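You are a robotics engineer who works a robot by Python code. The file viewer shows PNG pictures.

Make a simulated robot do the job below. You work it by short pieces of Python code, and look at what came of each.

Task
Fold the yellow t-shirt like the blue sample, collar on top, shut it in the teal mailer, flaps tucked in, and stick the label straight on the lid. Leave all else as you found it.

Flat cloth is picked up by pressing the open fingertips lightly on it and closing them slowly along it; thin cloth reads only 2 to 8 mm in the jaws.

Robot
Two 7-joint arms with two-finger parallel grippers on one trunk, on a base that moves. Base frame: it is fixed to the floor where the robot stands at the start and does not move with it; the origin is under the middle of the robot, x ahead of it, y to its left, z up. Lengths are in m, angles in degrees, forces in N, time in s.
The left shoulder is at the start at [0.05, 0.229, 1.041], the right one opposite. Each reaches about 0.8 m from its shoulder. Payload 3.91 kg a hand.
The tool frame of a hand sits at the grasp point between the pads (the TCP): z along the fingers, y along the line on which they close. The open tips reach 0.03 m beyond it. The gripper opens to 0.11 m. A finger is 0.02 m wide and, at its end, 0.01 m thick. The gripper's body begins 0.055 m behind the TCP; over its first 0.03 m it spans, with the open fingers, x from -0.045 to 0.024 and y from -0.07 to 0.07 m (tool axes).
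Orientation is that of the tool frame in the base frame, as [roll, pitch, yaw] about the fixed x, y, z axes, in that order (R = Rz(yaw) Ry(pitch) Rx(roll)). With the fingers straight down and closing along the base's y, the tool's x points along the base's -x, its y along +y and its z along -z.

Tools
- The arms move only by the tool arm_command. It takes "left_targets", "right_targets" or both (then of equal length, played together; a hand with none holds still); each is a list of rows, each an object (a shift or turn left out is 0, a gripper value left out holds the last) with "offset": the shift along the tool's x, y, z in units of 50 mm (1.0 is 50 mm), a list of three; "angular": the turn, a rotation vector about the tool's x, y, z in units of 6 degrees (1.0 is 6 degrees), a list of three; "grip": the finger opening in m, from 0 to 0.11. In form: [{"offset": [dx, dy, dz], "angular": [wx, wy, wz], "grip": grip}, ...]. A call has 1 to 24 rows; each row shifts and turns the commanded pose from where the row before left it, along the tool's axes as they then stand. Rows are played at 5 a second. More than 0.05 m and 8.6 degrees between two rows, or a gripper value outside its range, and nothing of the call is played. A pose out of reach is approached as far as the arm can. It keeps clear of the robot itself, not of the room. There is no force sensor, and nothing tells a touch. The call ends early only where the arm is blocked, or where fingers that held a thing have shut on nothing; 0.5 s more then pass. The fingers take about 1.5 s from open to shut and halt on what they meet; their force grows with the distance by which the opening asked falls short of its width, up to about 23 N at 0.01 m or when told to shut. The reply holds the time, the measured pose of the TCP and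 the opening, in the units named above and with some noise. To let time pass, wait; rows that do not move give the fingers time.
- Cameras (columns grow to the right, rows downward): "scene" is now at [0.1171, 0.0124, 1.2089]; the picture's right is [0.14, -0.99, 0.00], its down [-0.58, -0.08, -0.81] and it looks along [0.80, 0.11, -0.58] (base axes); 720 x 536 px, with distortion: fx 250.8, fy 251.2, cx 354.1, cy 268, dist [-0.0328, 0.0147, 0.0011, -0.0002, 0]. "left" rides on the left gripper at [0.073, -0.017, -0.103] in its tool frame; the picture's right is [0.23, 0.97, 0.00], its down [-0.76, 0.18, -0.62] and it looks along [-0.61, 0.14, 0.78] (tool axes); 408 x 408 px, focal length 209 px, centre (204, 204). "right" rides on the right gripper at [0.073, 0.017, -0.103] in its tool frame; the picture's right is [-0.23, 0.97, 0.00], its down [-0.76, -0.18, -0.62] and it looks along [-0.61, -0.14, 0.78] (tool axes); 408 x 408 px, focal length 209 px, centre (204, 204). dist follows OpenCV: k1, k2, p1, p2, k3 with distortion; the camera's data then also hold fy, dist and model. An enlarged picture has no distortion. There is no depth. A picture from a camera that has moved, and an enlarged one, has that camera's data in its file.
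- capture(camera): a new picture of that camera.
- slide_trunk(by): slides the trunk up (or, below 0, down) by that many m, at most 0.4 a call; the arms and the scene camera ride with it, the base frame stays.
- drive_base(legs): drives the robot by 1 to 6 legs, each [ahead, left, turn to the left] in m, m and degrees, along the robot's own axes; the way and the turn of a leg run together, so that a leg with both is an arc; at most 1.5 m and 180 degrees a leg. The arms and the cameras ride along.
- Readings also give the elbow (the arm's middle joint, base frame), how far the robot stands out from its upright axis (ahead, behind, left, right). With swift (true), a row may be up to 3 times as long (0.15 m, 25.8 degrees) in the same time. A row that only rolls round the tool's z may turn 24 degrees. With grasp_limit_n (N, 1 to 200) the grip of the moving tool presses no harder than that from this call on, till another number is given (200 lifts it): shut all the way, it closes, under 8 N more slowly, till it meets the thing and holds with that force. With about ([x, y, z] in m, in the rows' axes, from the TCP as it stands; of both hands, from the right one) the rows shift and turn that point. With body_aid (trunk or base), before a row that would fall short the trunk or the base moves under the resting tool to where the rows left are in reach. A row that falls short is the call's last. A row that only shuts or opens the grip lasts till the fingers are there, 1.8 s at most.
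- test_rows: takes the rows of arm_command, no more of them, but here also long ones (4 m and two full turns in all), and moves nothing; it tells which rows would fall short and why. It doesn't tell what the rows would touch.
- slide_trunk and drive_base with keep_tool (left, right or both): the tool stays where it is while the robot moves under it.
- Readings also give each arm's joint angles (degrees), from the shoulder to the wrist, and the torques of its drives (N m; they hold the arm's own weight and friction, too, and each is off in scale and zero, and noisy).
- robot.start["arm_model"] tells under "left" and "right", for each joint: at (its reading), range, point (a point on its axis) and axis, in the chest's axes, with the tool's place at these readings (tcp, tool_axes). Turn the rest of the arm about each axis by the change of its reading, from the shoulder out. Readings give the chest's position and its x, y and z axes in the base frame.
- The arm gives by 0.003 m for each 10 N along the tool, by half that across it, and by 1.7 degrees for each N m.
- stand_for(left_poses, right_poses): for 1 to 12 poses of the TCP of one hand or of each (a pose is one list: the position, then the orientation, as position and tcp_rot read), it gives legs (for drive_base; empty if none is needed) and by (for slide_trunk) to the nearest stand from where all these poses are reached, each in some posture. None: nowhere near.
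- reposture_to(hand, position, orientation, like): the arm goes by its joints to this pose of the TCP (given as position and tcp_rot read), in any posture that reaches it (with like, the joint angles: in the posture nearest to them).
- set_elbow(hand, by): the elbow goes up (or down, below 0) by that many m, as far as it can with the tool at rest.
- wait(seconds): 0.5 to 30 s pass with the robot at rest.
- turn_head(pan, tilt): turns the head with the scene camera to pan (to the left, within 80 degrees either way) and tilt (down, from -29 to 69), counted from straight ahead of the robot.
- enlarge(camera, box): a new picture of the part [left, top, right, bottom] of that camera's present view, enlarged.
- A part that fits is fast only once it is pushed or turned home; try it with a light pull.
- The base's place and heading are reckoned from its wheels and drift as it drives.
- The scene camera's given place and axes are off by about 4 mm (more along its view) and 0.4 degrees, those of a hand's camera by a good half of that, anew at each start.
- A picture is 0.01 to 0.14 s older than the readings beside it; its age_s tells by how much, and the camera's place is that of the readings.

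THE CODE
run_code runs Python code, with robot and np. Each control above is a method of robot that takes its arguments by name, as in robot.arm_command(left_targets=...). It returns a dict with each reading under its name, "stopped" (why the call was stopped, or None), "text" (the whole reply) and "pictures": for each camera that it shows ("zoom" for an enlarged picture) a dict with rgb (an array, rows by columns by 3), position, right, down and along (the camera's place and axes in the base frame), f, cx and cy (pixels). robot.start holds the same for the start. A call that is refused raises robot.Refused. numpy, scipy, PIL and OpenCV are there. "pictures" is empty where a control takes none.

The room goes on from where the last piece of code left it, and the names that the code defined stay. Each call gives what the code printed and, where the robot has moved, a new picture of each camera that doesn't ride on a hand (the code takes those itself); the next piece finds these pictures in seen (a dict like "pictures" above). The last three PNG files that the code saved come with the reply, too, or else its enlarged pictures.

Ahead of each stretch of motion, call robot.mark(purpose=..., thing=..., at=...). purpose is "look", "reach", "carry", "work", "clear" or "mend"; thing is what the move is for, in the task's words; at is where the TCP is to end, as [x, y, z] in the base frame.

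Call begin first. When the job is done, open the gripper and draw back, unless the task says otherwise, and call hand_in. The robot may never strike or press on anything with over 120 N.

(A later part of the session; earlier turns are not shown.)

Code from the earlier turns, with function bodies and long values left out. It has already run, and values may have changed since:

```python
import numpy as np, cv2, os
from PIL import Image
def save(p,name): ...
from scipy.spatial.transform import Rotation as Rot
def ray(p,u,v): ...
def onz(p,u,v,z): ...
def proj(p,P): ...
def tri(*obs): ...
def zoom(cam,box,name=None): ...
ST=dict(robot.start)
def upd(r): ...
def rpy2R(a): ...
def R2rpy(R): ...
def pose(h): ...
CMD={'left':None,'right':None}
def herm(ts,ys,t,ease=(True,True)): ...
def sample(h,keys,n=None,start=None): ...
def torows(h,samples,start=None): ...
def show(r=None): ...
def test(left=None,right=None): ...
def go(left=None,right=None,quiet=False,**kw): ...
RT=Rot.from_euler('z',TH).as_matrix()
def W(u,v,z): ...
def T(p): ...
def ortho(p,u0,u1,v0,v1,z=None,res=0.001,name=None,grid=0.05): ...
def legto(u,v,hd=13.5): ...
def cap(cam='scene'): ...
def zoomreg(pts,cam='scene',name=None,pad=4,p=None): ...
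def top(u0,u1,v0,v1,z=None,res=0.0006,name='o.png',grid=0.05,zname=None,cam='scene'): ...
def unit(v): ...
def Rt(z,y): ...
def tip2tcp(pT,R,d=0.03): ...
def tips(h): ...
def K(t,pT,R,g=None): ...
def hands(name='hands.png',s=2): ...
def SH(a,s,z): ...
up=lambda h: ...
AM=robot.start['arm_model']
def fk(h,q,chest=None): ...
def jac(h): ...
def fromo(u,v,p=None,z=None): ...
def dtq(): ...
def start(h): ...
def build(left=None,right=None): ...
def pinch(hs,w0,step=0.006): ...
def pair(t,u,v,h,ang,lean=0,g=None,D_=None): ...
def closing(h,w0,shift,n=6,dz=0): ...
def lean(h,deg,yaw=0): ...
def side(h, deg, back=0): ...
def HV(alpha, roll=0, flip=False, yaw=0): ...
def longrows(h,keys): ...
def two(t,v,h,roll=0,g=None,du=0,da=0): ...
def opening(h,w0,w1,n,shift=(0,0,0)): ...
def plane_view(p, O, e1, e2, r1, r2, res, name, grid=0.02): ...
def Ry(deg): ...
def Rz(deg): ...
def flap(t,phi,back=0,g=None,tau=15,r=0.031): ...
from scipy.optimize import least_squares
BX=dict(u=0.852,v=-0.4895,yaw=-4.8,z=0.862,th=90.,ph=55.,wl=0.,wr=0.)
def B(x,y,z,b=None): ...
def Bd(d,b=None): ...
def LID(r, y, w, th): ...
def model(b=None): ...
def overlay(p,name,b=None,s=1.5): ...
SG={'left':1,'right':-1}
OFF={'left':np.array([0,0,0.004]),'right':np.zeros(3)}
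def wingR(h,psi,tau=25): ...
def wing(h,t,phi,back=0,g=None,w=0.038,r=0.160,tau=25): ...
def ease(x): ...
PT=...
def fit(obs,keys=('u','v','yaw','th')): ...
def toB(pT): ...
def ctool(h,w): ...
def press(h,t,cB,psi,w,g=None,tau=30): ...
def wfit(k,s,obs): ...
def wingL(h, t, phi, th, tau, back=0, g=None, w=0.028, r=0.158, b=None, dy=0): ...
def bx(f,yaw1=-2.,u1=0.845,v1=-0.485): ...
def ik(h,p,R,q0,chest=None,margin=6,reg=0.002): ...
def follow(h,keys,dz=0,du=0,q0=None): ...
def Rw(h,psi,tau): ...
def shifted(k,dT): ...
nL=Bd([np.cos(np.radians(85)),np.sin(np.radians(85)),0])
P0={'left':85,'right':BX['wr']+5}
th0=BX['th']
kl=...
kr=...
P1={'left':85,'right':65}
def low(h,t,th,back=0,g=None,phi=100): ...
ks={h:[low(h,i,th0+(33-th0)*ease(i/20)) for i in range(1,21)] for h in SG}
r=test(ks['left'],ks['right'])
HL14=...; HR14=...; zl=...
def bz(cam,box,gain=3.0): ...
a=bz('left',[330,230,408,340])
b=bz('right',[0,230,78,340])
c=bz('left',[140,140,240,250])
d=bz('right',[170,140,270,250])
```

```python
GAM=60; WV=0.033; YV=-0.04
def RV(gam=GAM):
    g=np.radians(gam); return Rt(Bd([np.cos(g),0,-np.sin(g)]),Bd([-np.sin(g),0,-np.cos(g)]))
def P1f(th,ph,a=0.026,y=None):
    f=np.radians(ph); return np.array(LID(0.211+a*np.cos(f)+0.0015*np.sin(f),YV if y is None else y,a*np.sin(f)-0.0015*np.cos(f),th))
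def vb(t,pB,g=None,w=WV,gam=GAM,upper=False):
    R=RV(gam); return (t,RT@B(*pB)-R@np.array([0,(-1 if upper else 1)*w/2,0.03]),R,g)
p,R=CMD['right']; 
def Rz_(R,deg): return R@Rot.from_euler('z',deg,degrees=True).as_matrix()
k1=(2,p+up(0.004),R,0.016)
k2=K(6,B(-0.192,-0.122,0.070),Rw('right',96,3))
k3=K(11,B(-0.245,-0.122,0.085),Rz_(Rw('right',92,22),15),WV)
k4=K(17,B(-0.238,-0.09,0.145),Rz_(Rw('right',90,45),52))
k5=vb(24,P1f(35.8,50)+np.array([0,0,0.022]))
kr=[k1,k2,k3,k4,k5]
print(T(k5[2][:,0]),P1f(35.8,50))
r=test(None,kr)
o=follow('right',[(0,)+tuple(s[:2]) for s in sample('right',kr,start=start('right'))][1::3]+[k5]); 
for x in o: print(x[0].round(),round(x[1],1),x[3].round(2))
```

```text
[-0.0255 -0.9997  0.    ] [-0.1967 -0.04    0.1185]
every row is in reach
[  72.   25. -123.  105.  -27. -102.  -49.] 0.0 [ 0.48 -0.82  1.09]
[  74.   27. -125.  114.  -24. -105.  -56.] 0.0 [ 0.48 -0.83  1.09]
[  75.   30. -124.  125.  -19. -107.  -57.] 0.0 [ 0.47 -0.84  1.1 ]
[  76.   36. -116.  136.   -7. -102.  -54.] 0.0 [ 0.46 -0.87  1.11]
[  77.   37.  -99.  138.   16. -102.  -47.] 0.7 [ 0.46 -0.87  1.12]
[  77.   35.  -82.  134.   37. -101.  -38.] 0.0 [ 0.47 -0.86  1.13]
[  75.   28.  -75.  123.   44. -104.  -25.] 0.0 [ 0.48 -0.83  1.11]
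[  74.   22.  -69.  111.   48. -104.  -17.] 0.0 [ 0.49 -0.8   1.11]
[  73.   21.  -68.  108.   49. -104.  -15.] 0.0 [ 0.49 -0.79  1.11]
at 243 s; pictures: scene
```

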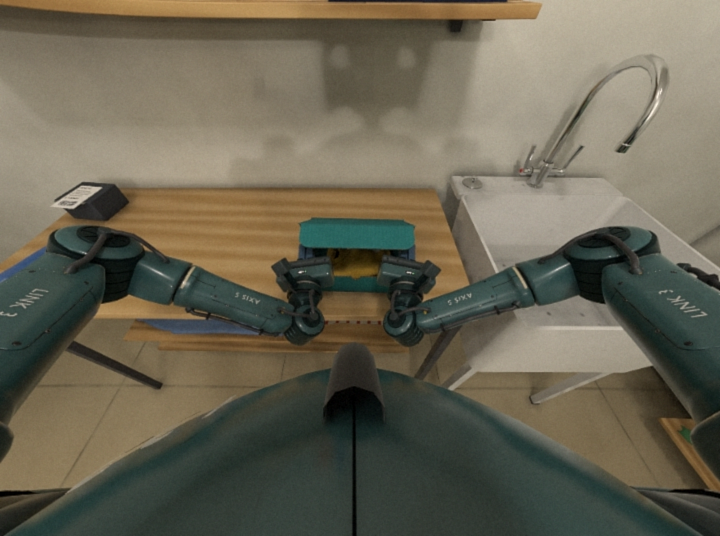

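```python
k3=K(11,B(-0.252,-0.128,0.086),Rz_(Rw('right',92,22),15),WV)
k4=K(17,B(-0.246,-0.095,0.146),Rz_(Rw('right',90,45),52))
kr=[k1,k2,k3,k4,k5]
r=test(None,kr)
if 'every row' in r['text']:
    robot.mark(purpose='reach',thing='front flap of the teal mailer',at=list(k5[1]))
    go(None,kr)
    HL14=cap('left');HR14=cap('right')
    BX.update(wr=88)
    overlay(HR14,'z2.png',s=2.2)
    zl=zoom('scene',[260,160,460,320]); overlay(zl,'z1.png')
```

```text
every row is in reach
right err mm [-0.1  0.1 -0.8] deg 0.3 w 0.0328
t 247.9 stopped None
  left [ 0.7377 -0.203   0.9283] [66.6, -80.8, 130.3] w 0.0024 q [73.0, 23.8, -123.4, 103.9, -28.4, -98.0, -48.9] el [0.4959, -0.019, 1.0868]
  right [ 0.7457 -0.3524  1.0359] [-150.3, 0.0, -78.0] w 0.0328 q [74.7, 21.1, -69.6, 107.8, 50.0, -103.0, -13.9] el [0.6661, -0.659, 1.1111]
  base [0.263, -0.4261, 13.5] chest [0.2616, -0.425, 1.1821] out [0.54, 0.3, 0.41, 0.38]
at 248 s; pictures: scene, z2.png, z1.png
```

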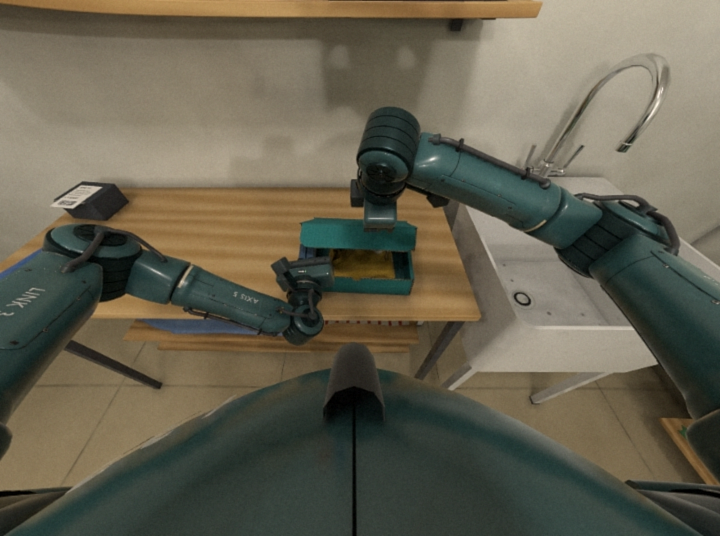

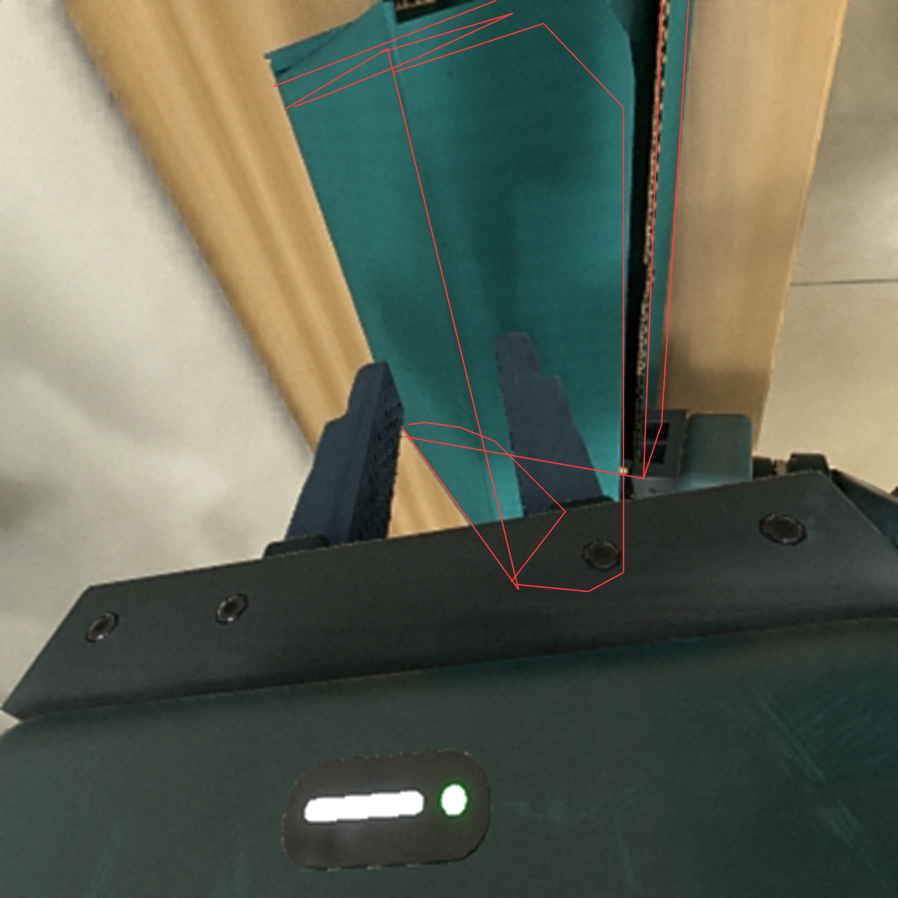

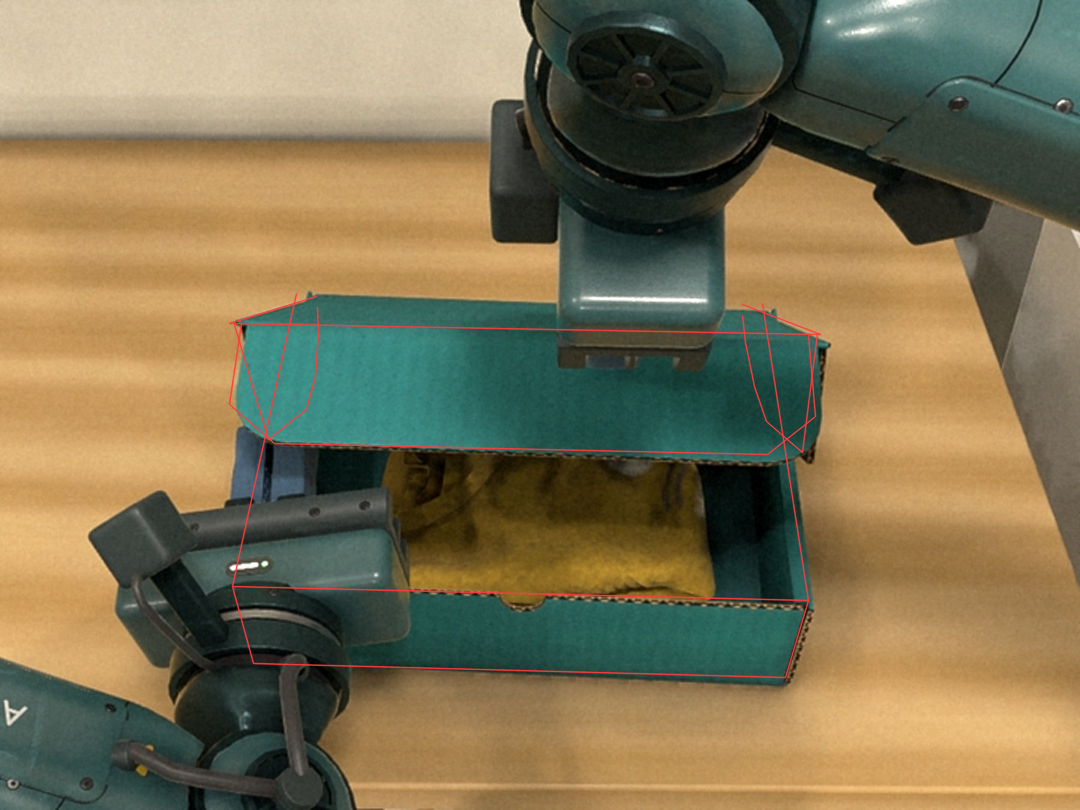

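```python
fit([(zl,n,(u/1.5,v/1.5)) for n,u,v in[('LR',831,345),('LL',233,325),('BRt',776,311),('BLt',309,293),('NT',521,609),('FRt',814,607),('FRb',788,684)]])
th=BX['th']
p,R=CMD['left']
RB=Rt(Bd([np.sin(np.radians(10)),0,-np.cos(np.radians(10))]),Bd([0,-1,0])); print(T(RB[:,0]))
kl=[(4,p,R,None),(6,p+RT@Bd([0,0.002,0]),R,0.016),K(10,B(-0.196,0.120,0.074),Rw('left',96,3)),K(15,B(-0.235,0.175,0.095),Rw('left',90,28)),K(24,B(-0.14,0.20,0.165),Rw('left',90,70),0.09)]
kr=[vb(4,P1f(th,50)+np.array([0,0,0.004])),vb(14,P1f(th,50)+np.array([0,0,0.0035])),vb(24,P1f(25,58)+np.array([0,0,0.001]))]
r=test(kl,kr)
if 'every row' in r['text']:
    robot.mark(purpose='work',thing='lid of the teal mailer',at=list(kr[-1][1]))
    go(kl,kr)
    HL14=cap('left');HR14=cap('right')
    BX.update(wl=88,th=25,ph=58)
    overlay(HL14,'z2.png',s=2.2)
    zl=zoom('scene',[260,160,460,320]); overlay(zl,'z1.png')
```

```text
{'u': 0.8382, 'v': -0.4884, 'yaw': -2.7348, 'z': 0.862, 'th': 35.607, 'ph': 50, 'wl': 100, 'wr': 88} rms 1.23
[ 0.9837 -0.047   0.1736]
every row is in reach
left err mm [-0.2 -0.  -0.9] deg 0.3 w 0.0904
right err mm [-0.2 -0.2 -0.4] deg 0.1 w 0.0328
t 253.1 stopped None
  left [ 0.7439 -0.1113  1.0543] [-180.0, -20.0, 13.2] w 0.0904 q [102.5, 42.3, -97.8, 97.4, 82.8, -77.9, -124.3] el [0.4402, 0.054, 1.232]
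  right [ 0.7255 -0.3588  0.9731] [-150.0, 0.1, -79.3] w 0.0328 q [68.0, 22.9, -75.1, 111.8, 42.7, -99.6, -8.5] el [0.655, -0.67, 1.078]
  base [0.263, -0.4261, 13.5] chest [0.2615, -0.425, 1.1822] out [0.6, 0.3, 0.49, 0.39]
at 253 s; pictures: scene, z2.png, z1.png
```

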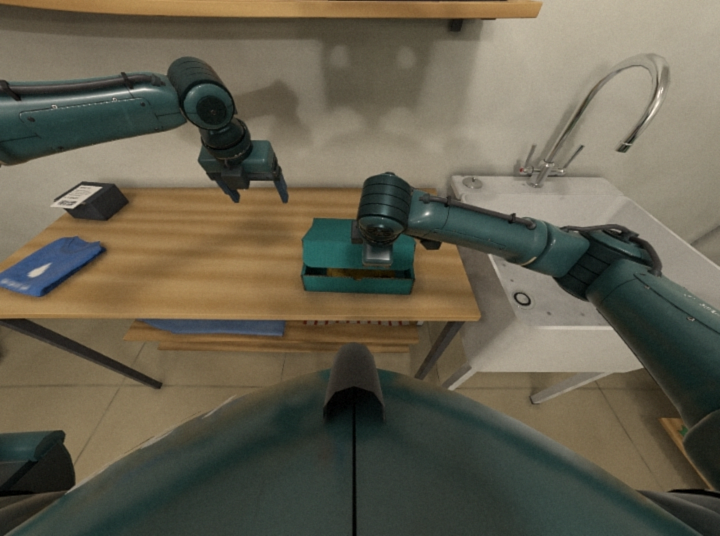

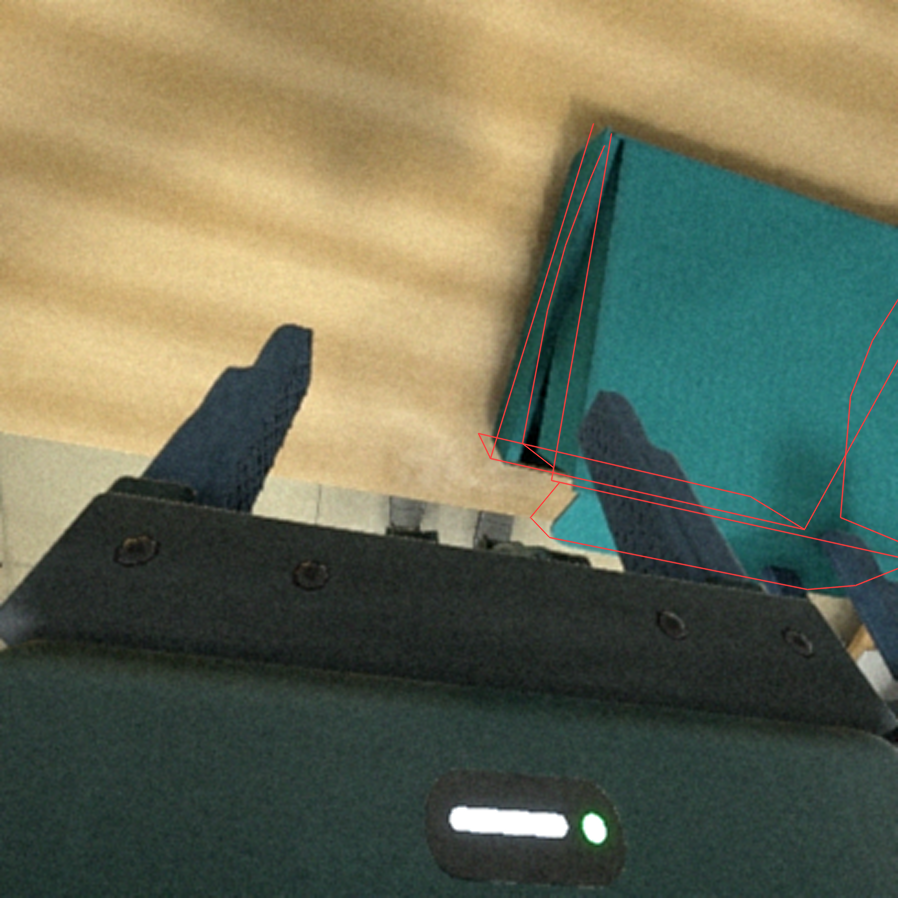

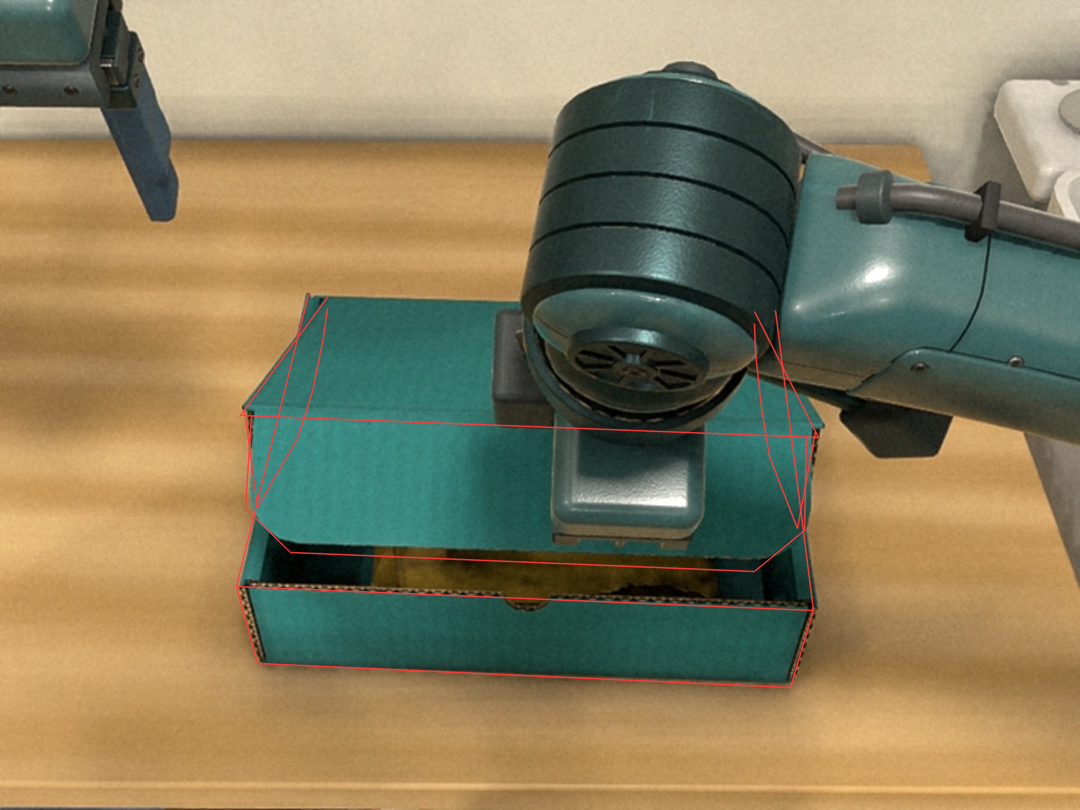

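```python
S=cap('scene')
from PIL import Image
Image.fromarray(S['rgb']).resize((1440,1072)).save('scene.png')
L,R=hands()
show()
```

```text
t 253.1 stopped None
  left [ 0.7439 -0.1113  1.0543] [-180.0, -20.0, 13.2] w 0.0904 q [102.5, 42.3, -97.8, 97.4, 82.8, -77.9, -124.3] el [0.4402, 0.054, 1.232]
  right [ 0.7255 -0.3588  0.9731] [-150.0, 0.1, -79.3] w 0.0328 q [68.0, 22.9, -75.1, 111.8, 42.7, -99.6, -8.5] el [0.655, -0.67, 1.078]
  base [0.263, -0.4261, 13.5] chest [0.2615, -0.425, 1.1822] out [0.6, 0.3, 0.49, 0.39]
at 253 s; pictures: scene.png, hands.png
```

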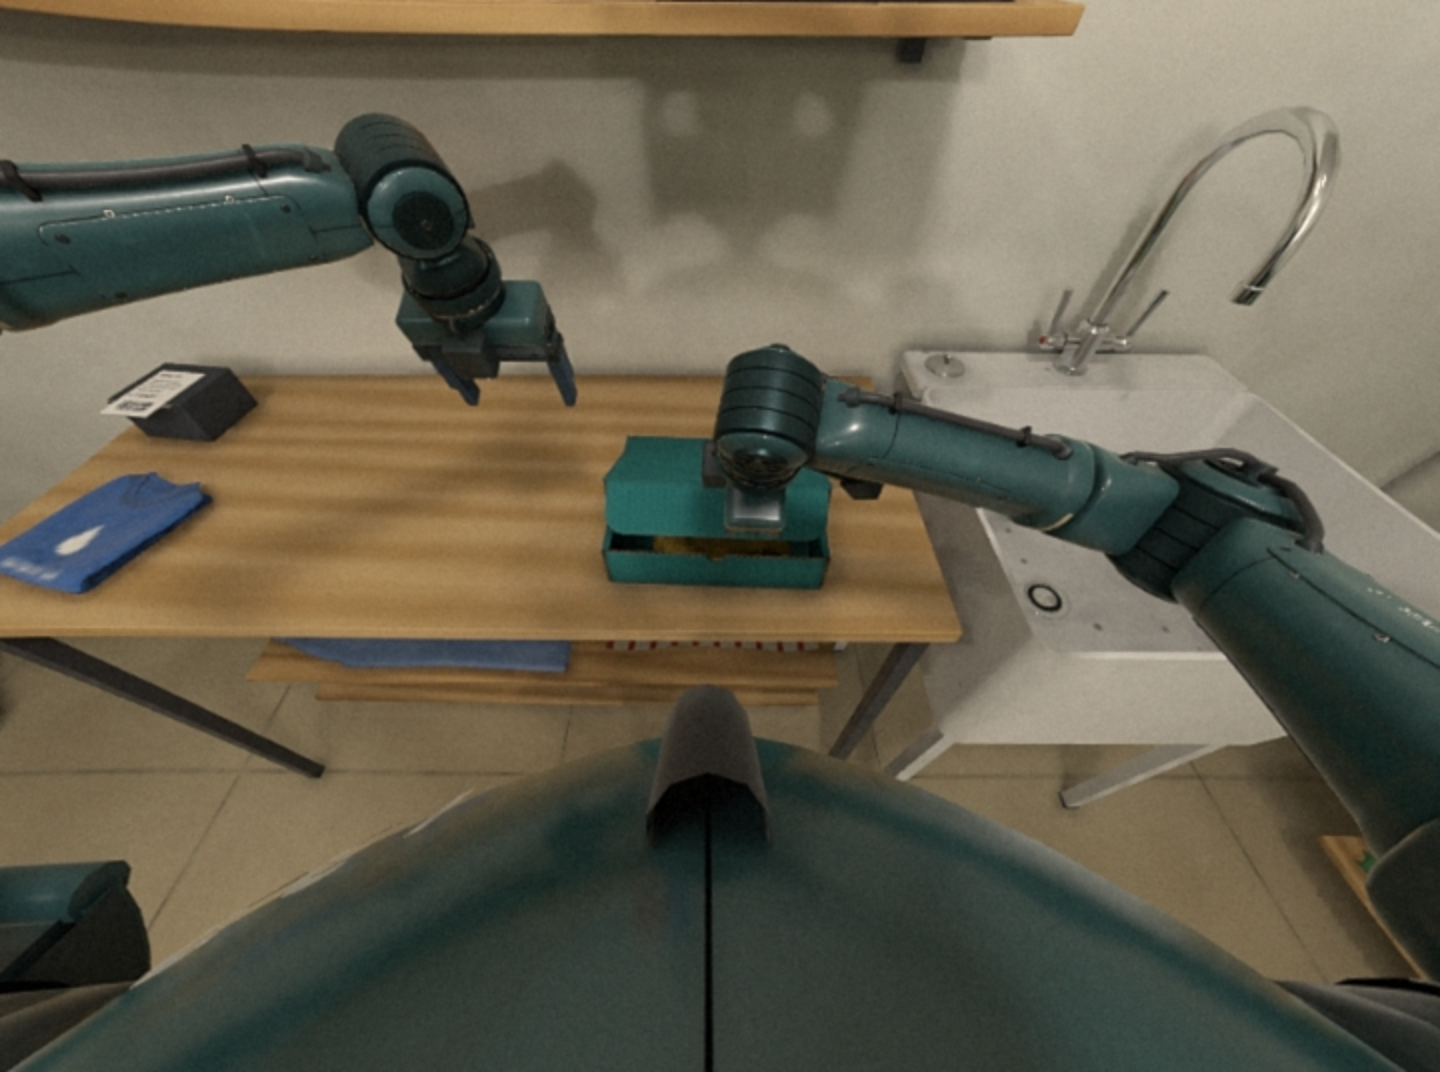

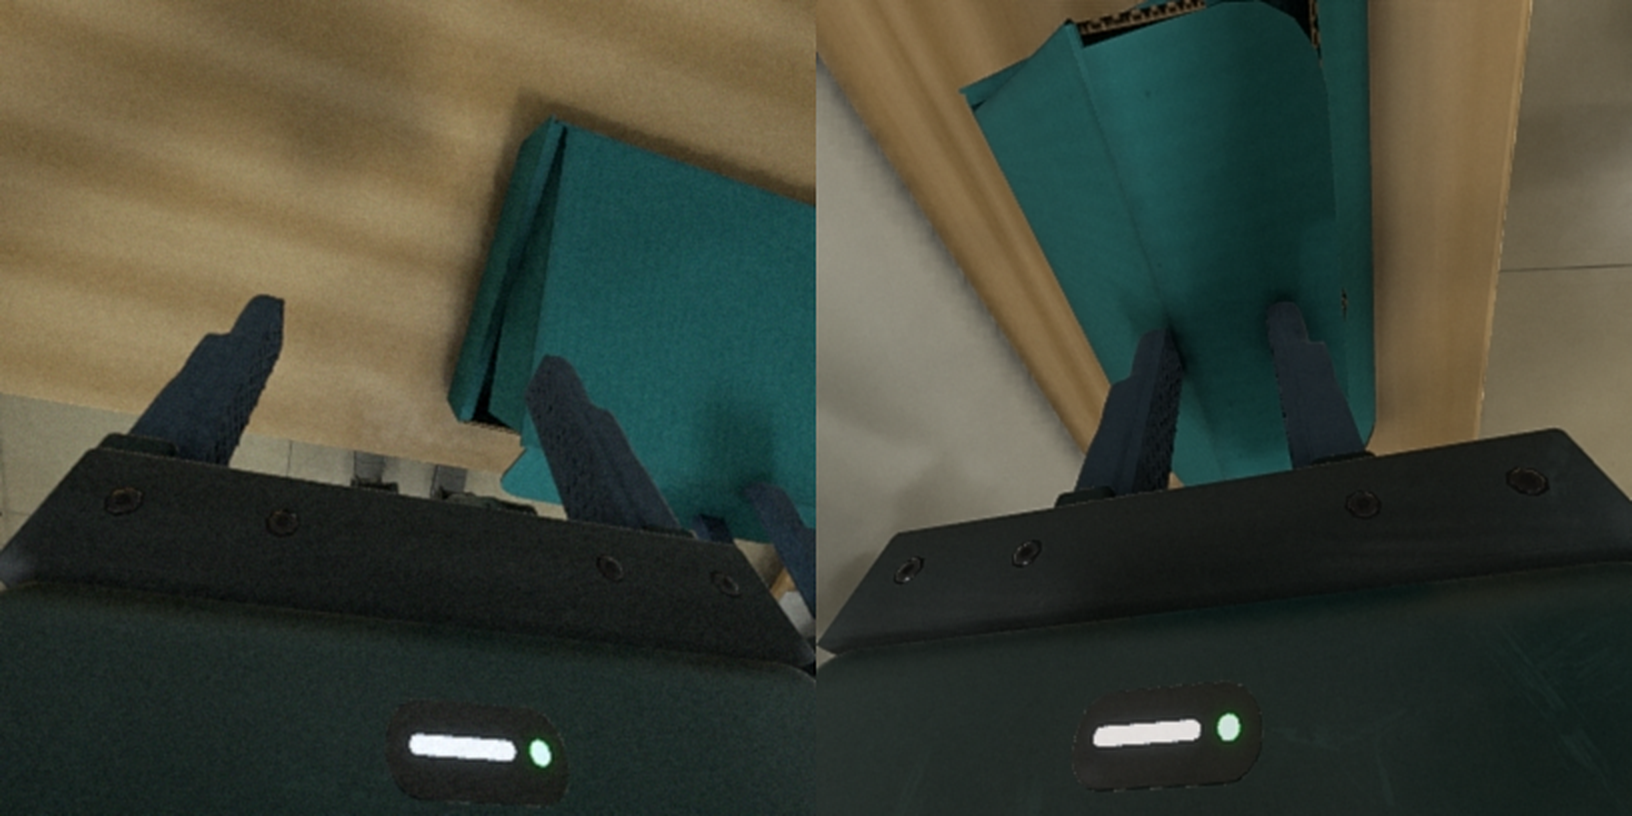

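```python
print(WV,GAM,YV,PT.keys())
Z=zoom('scene',[285,190,435,310],'z.png'); overlay(Z,'ov.png')
```

```text
0.033 60 -0.04 dict_keys(['FLt', 'FRt', 'FLb', 'FRb', 'BLt', 'BRt', 'LL', 'LR', 'NT'])
at 253 s; pictures: z.png, ov.png
```

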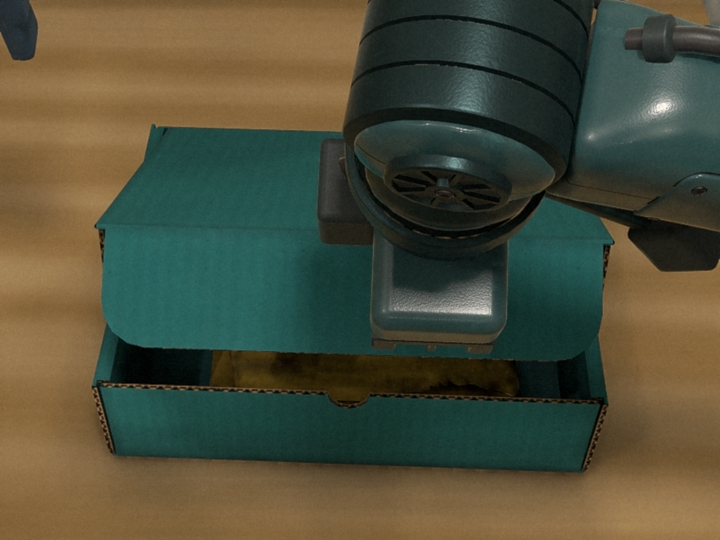

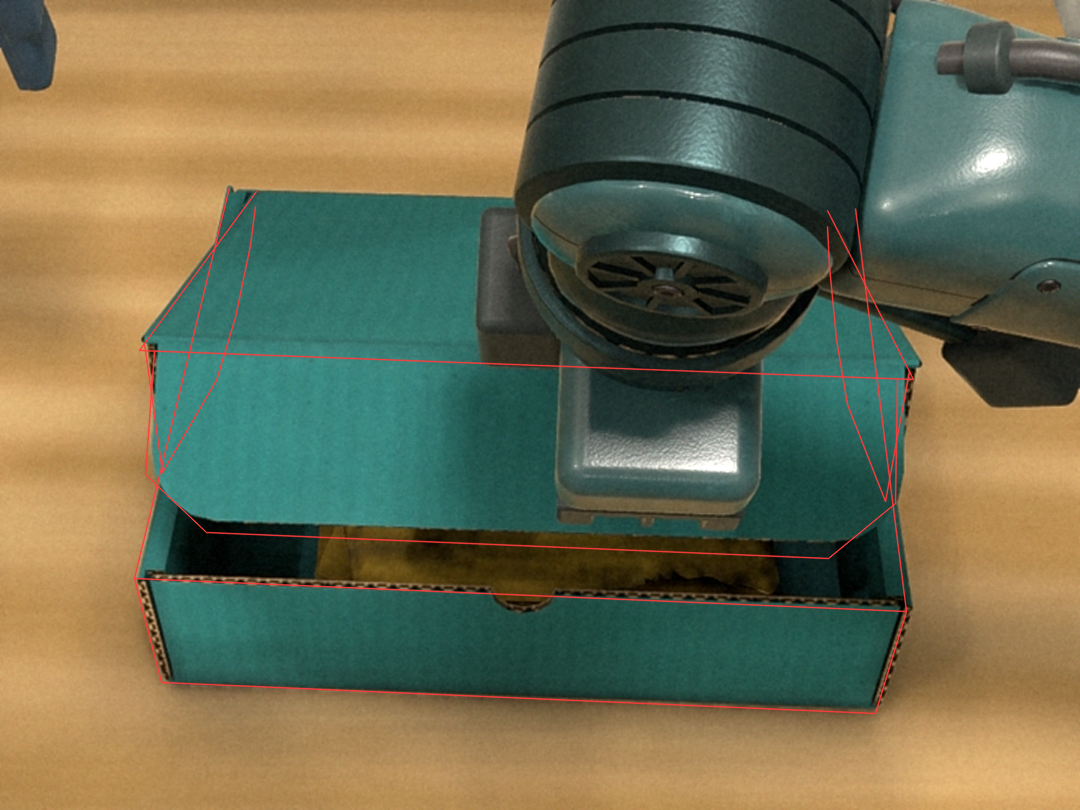

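```python
OL=OFF['left']
def KB(t,pB,R,g=None,h='left'): return K(t,B(*pB)+OFF[h],R,g)
kl=[KB(0,(-0.10,0.13,0.16),RB),KB(0,(0.02,0.03,0.09),RB),KB(0,(0.02,0.0,0.04),RB),KB(0,(0.013,0,-0.022),RB)]
kr=[vb(0,P1f(24,58)),vb(0,P1f(20,85)),vb(0,P1f(18,110)),vb(0,P1f(12,100)),vb(0,LID(0.2,YV,-0.002,0),w=0.06,upper=True)]
for du in (0.03,0.05,0.07,0.09):
    print('du',du)
    for h,ks in(('left',kl),('right',kr)):
        for q,ep,er,el in follow(h,ks,du=du): print('  ',h,np.round(q),round(ep,1),round(er,1),np.round(el,3))
print(np.array(AM['left']['range']).T,np.array(AM['right']['range']).T)
```

```text
du 0.03
   left [ 101.   26.  -96.   82.   92.  -85. -128.] 0.0 0.0 [ 0.515 -0.124  1.235]
   left [  89.  -17.  -96.    8.   92.  -77. -158.] 6.3 2.2 [ 0.526 -0.352  1.177]
   left [  84.  -17.  -91.   12.   83.  -71. -153.] 12.6 4.4 [ 0.523 -0.354  1.151]
   left [  78.  -17.  -90.   12.   79.  -65. -152.] 14.3 4.8 [ 0.518 -0.354  1.119]
   right [  67.   23.  -76.  118.   42. -103.   -4.] 0.0 0.0 [ 0.507 -0.807  1.07 ]
   right [  65.   24.  -78.  116.   39. -100.   -5.] 0.0 0.0 [ 0.502 -0.809  1.061]
   right [ 64.  24. -79. 114.  38. -97.  -6.] 0.0 0.0 [ 0.501 -0.809  1.059]
   right [ 62.  24. -81. 114.  35. -96.  -4.] 0.0 0.0 [ 0.495 -0.811  1.048]
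   right [ 57.  24. -85. 116.  29. -95.  -0.] 0.0 0.0 [ 0.482 -0.812  1.026]
du 0.05
   left [ 102.   29.  -96.   88.   92.  -85. -124.] 0.0 0.0 [ 0.53  -0.113  1.237]
   left [  90.  -10.  -97.   23.   91.  -79. -150.] 0.1 0.0 [ 0.556 -0.319  1.182]
   left [  84.  -17.  -91.   14.   83.  -74. -151.] 4.1 1.4 [ 0.543 -0.354  1.151]
   left [  77.  -17.  -90.   14.   79.  -69. -150.] 5.5 1.9 [ 0.538 -0.354  1.119]
   right [  66.   23.  -77.  121.   41. -105.   -2.] 0.0 0.0 [ 0.525 -0.807  1.067]
   right [  64.   24.  -79.  120.   38. -102.   -2.] 0.0 0.0 [ 0.52  -0.81   1.058]
   right [  63.   24.  -80.  118.   37. -100.   -3.] 0.0 0.0 [ 0.518 -0.811  1.055]
   right [ 61.  24. -82. 118.  35. -98.  -2.] 0.0 0.0 [ 0.513 -0.812  1.045]
   right [ 57.  25. -87. 120.  28. -97.   2.] 0.0 0.0 [ 0.499 -0.813  1.023]
du 0.07
   left [ 102.   31.  -96.   93.   92.  -85. -121.] 0.0 0.0 [ 0.544 -0.103  1.24 ]
   left [  92.   -3.  -98.   40.   91.  -79. -140.] 0.0 0.0 [ 0.583 -0.278  1.189]
   left [  86.  -11.  -99.   29.   89.  -75. -142.] 0.0 0.0 [ 0.574 -0.321  1.159]
   left [  80.  -12. -101.   26.   87.  -69. -143.] 0.0 0.0 [ 0.568 -0.328  1.126]
   right [  65.   23.  -77.  125.   41. -108.    1.] 0.0 0.0 [ 0.544 -0.805  1.063]
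   right [  63.   24.  -80.  123.   38. -104.    1.] 0.0 0.0 [ 0.538 -0.809  1.054]
   right [  63.   24.  -80.  121.   37. -102.   -0.] 0.0 0.0 [ 0.537 -0.811  1.052]
   right [  61.   24.  -83.  121.   34. -101.    1.] 0.0 0.0 [ 0.531 -0.812  1.042]
   right [  56.   24.  -88.  123.   27. -100.    5.] 0.0 0.0 [ 0.517 -0.812  1.019]
du 0.09
   left [ 103.   32.  -96.   98.   92.  -85. -117.] 0.0 0.0 [ 0.559 -0.094  1.242]
   left [  93.    2.  -98.   50.   90.  -78. -134.] 0.0 0.0 [ 0.604 -0.254  1.194]
   left [  87.   -5. -100.   43.   88.  -74. -134.] 0.0 0.0 [ 0.601 -0.289  1.165]
   left [  81.   -6. -102.   41.   86.  -69. -134.] 0.0 0.0 [ 0.597 -0.295  1.132]
   right [  66.   23.  -80.  128.   42. -109.    6.] 0.0 0.0 [ 0.567 -0.804  1.068]
   right [  65.   24.  -83.  127.   39. -106.    5.] 0.0 0.0 [ 0.561 -0.808  1.06 ]
   right [  64.   24.  -83.  125.   38. -103.    4.] 0.0 0.0 [ 0.559 -0.811  1.058]
   right [  62.   24.  -86.  124.   34. -102.    5.] 0.0 0.0 [ 0.554 -0.812  1.047]
   right [  57.   24.  -92.  126.   27. -101.    9.] 0.0 0.0 [ 0.541 -0.81   1.024]
[[ -66.  -23. -147.    2. -164. -115. -172.]
 [ 170.  147.  147.  144.  164.  115.  172.]] [[ -66.  -23. -147.    2. -164. -115. -172.]
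 [ 170.  147.  147.  144.  164.  115.  172.]]
at 253 s; pictures: none, as the robot has not moved
```

```python
robot.mark(purpose='reach',thing='back wall of the teal mailer, to brace it',at=[float(x) for x in kl[-1][1]])
p0=pose('right')[0]
r=upd(robot.drive_base(legs=[[0.085,0,0]],keep_tool='right')); print(r['stopped']); show()
print('right moved',np.round((pose('right')[0]-p0)*1000,1))
CMD['left']=CMD['right']=None
S=cap('scene')
Z=zoomreg([RT@B(x,y,z) for x in(0.03,-0.26) for y in(0.17,-0.17) for z in(-0.064,0.1)],name='z.png'); overlay(Z,'ov.png')
L,R=hands()
```

```text
None
t 255.3 stopped None
  left [ 0.8291 -0.0905  1.054 ] [180.0, -20.1, 13.2] w 0.0904 q [102.5, 42.3, -97.8, 97.5, 82.7, -77.9, -124.1] el [0.5259, 0.0751, 1.2321]
  right [ 0.7278 -0.3583  0.9735] [-150.0, 0.1, -79.4] w 0.0326 q [64.6, 22.6, -76.9, 127.6, 41.4, -110.3, 3.0] el [0.733, -0.6488, 1.061]
  base [0.3453, -0.3997, 13.7] chest [0.3465, -0.4036, 1.1822] out [0.6, 0.3, 0.49, 0.39]
right moved [2.3 0.5 0.4]
at 255 s; pictures: scene, z.png, ov.png, hands.png
```

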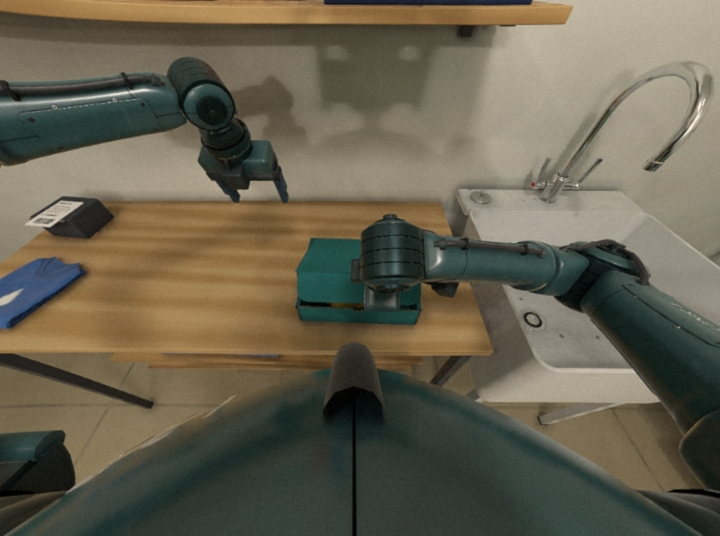

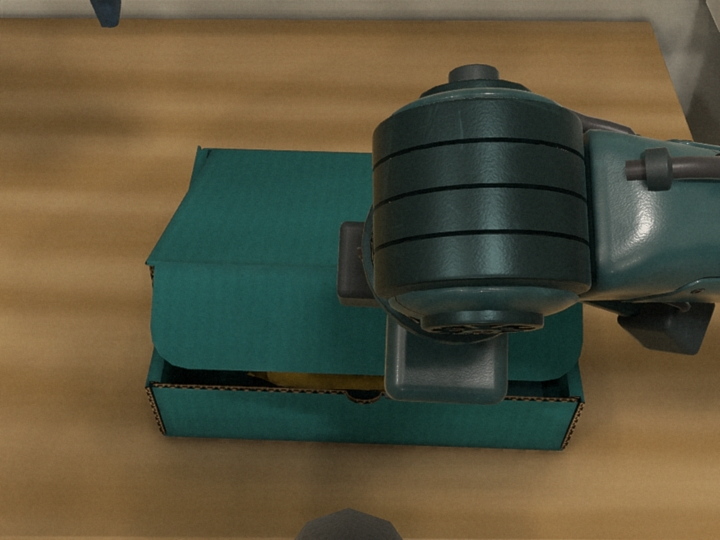

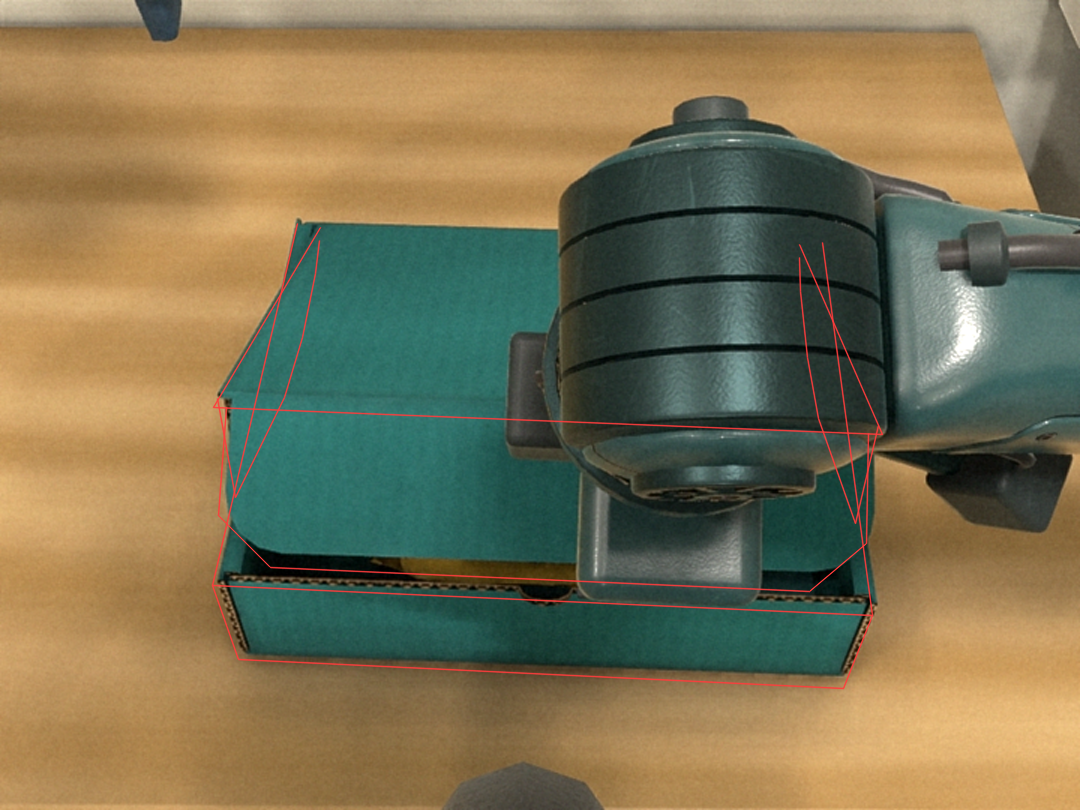

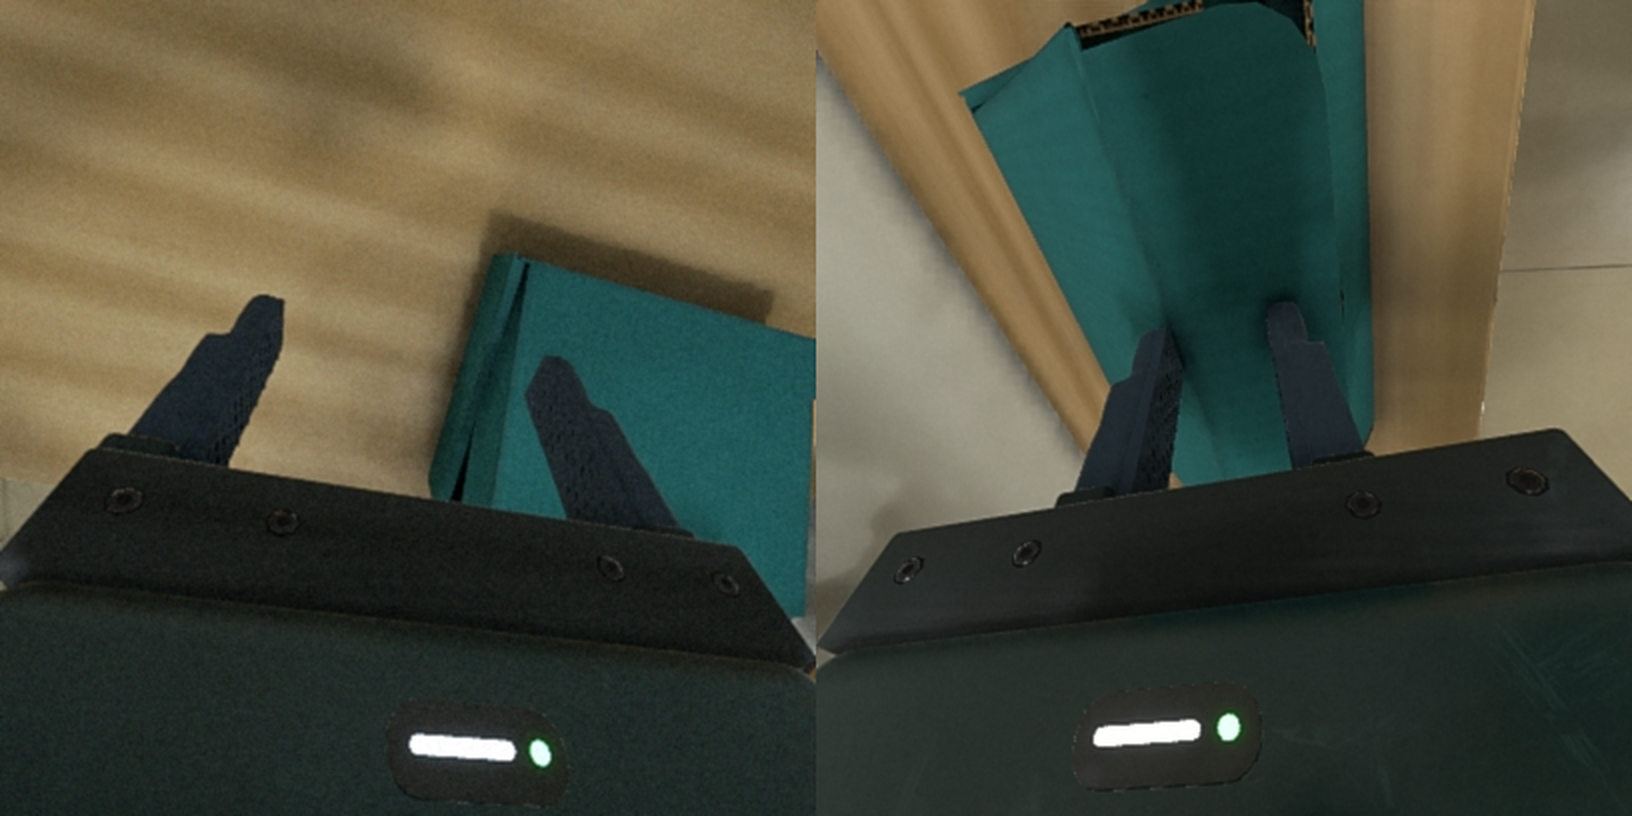

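```python
fit([(Z,'FLt',(147,382)),(Z,'FRt',(584,400)),(Z,'FLb',(162,435)),(Z,'FRb',(563,450)),(Z,'BLt',(198,147)),(Z,'LL',(146,263))])
RB=Rt(Bd([np.sin(np.radians(10)),0,-np.cos(np.radians(10))]),Bd([0,-1,0]))
print(np.round(RB,3), toB(tips('left')), toB(tips('right')))
```

```text
{'u': 0.8437, 'v': -0.4885, 'yaw': -2.1586, 'z': 0.862, 'th': 25.4869, 'ph': 58, 'wl': 88, 'wr': 88} rms 1.12
[[ 0.966  0.197  0.17 ]
 [ 0.194 -0.98   0.034]
 [ 0.174  0.    -0.985]] [-0.0561  0.2049  0.1638] [-0.2034 -0.0382  0.0855]
at 255 s; pictures: none, as the robot has not moved
```

```python
robot.mark(purpose='reach',thing='back wall of the teal mailer, to brace it',at=[float(x) for x in KB(0,(0.016,0,-0.022),RB)[1]])
ks=[KB(4,(-0.005,0.09,0.12),RB,0.10),KB(9,(0.028,-0.01,0.04),RB)]
go(left=ks)
L,R=hands(); overlay(L,'ovl.png',s=2.5)
print(toB(tips('left')-OFF['left']))
```

```text
left err mm [ 0.3 -0.2 -0.2] deg 0.3 w 0.1004
t 257.6 stopped None
  left [ 0.9584 -0.2895  0.9353] [-180.0, -10.1, 11.6] w 0.1004 q [85.5, -12.2, -97.3, 27.9, 87.1, -75.2, -140.7] el [0.65, -0.1811, 1.157]
  right [ 0.7275 -0.3584  0.9738] [-150.1, 0.1, -79.4] w 0.0326 q [64.6, 22.6, -76.8, 127.6, 41.4, -110.3, 3.0] el [0.733, -0.6488, 1.061]
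  base [0.3451, -0.3998, 13.7] chest [0.3462, -0.4037, 1.1825] out [0.7, 0.3, 0.3, 0.39]
[ 0.0283 -0.0102  0.0398]
at 258 s; pictures: scene, hands.png, ovl.png
```

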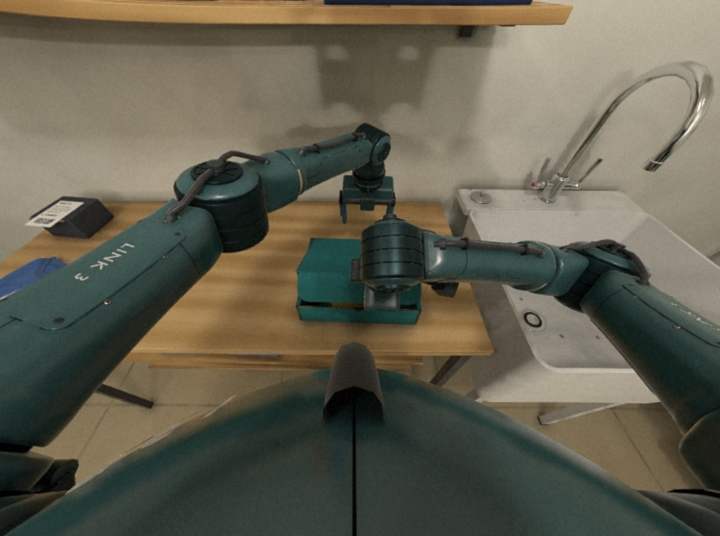

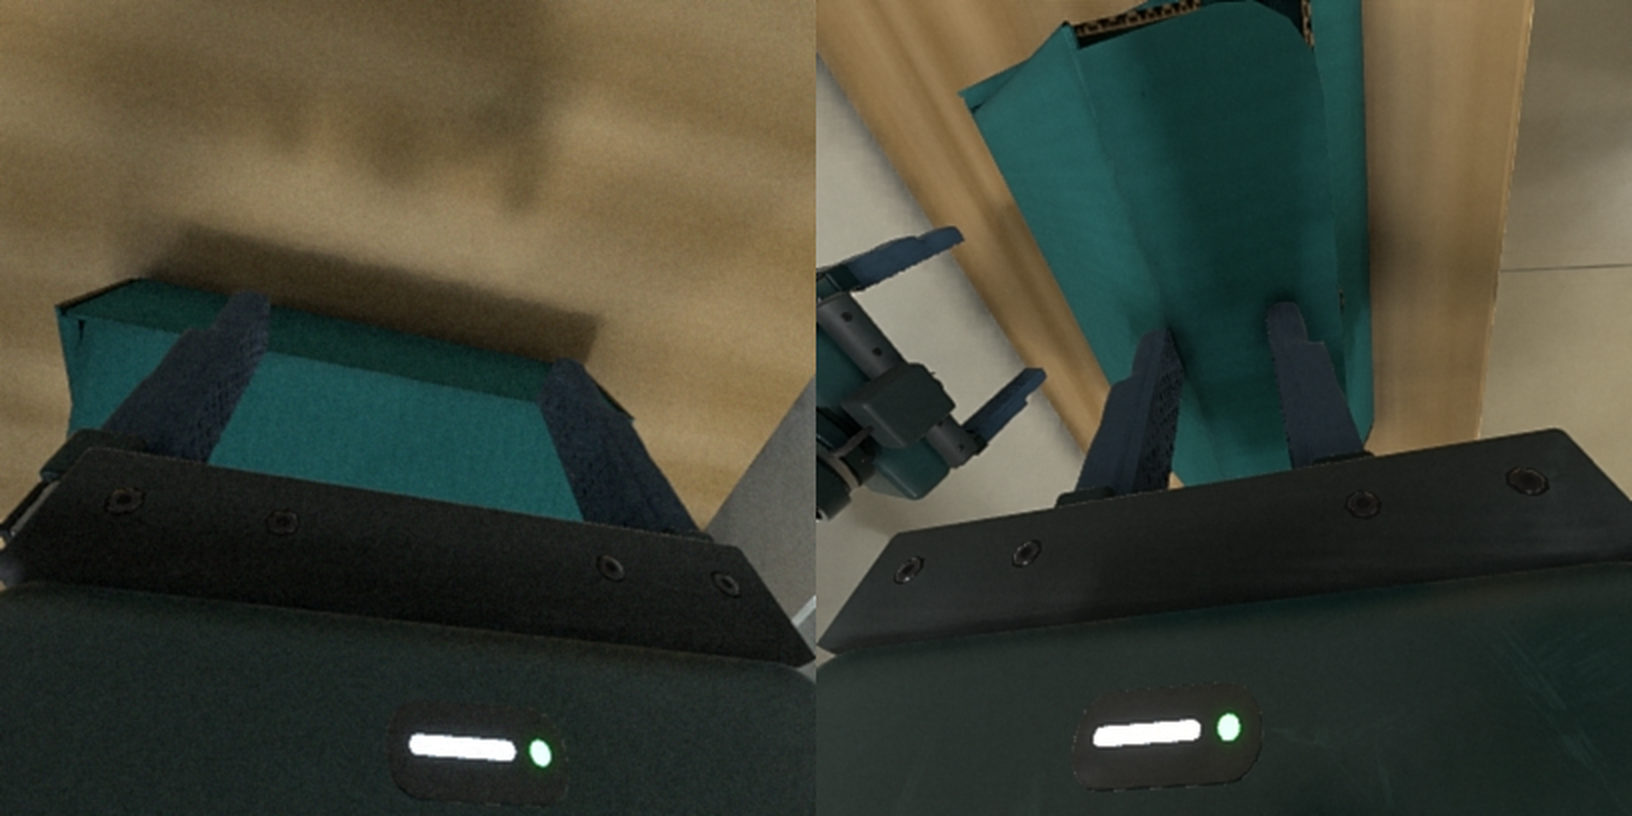

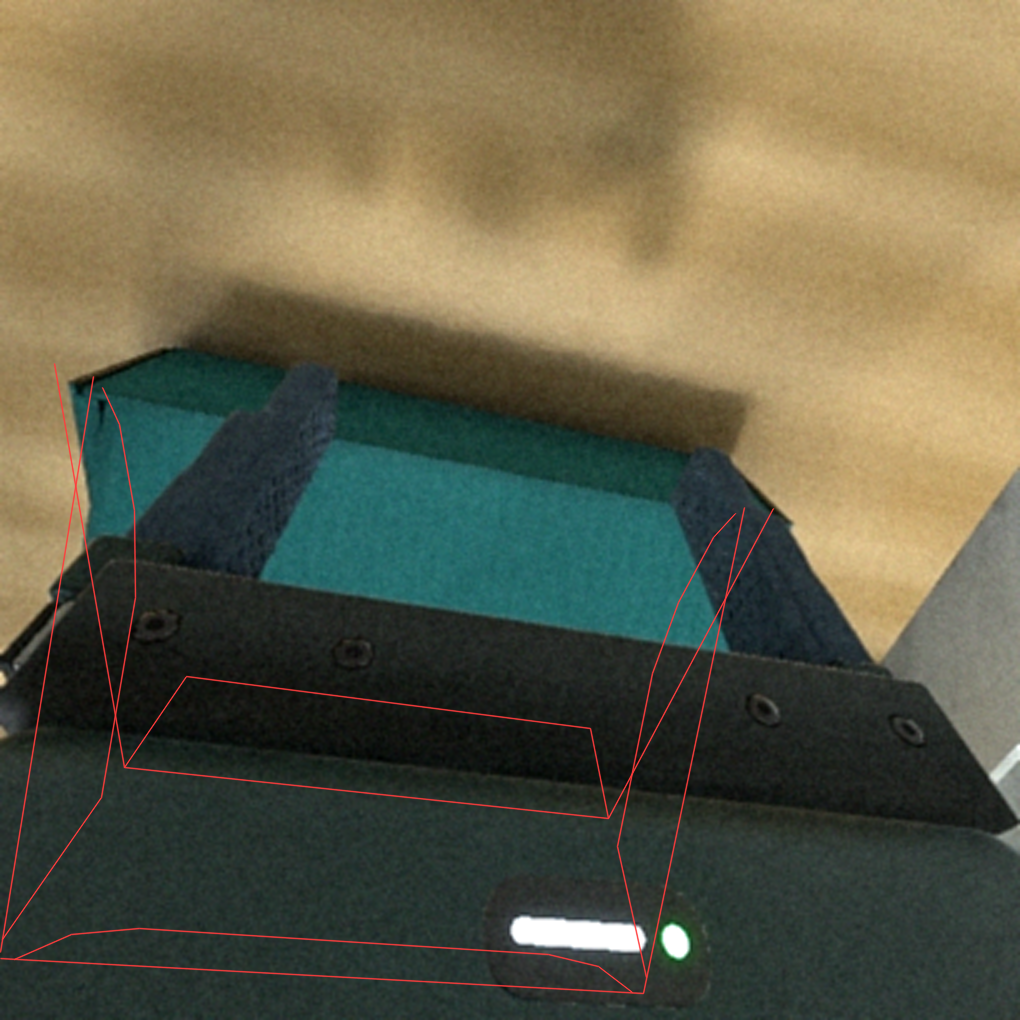

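```python
def resf(x):
    b=dict(BX); b.update(u=x[0],v=x[1],z=x[2],yaw=x[3])
    return np.concatenate([proj(L,RT@B(*q,b))[0]-np.array(uv) for q,uv in[((0.002,0.1355,0),(27.6,153.2)),((0.002,-0.1355,0),(318,209.6)),((0.002,0.1355,-0.064),(68,139.2))]])
r=least_squares(resf,[BX['u'],BX['v'],BX['z'],BX['yaw']],x_scale=[.001,.001,.001,1]); print(r.x,r.x[:3]-B(0,0,0),r.fun)
ZL=zoom('left',[60,120,340,290],'zl.png')
# finger outline check
p,Rl=pose('left')
for s in(1,-1):
    for x in(-0.01,0.01):
        print(s,x,proj(L,p+Rl@np.array([x,s*0.0502,0.03]))*2.5)
```

```text
[ 0.8401 -0.4964  0.8682 -1.7818] [-0.0036 -0.0079  0.0062] [-0.0729  0.6142 -0.0522 -0.029   0.153  -0.7798]
1 -0.01 [[658.5537 490.2537]]
1 0.01 [[686.2425 435.6332]]
-1 -0.01 [[328.4869 425.4901]]
-1 0.01 [[329.7199 359.4853]]
at 258 s; pictures: zl.png
```

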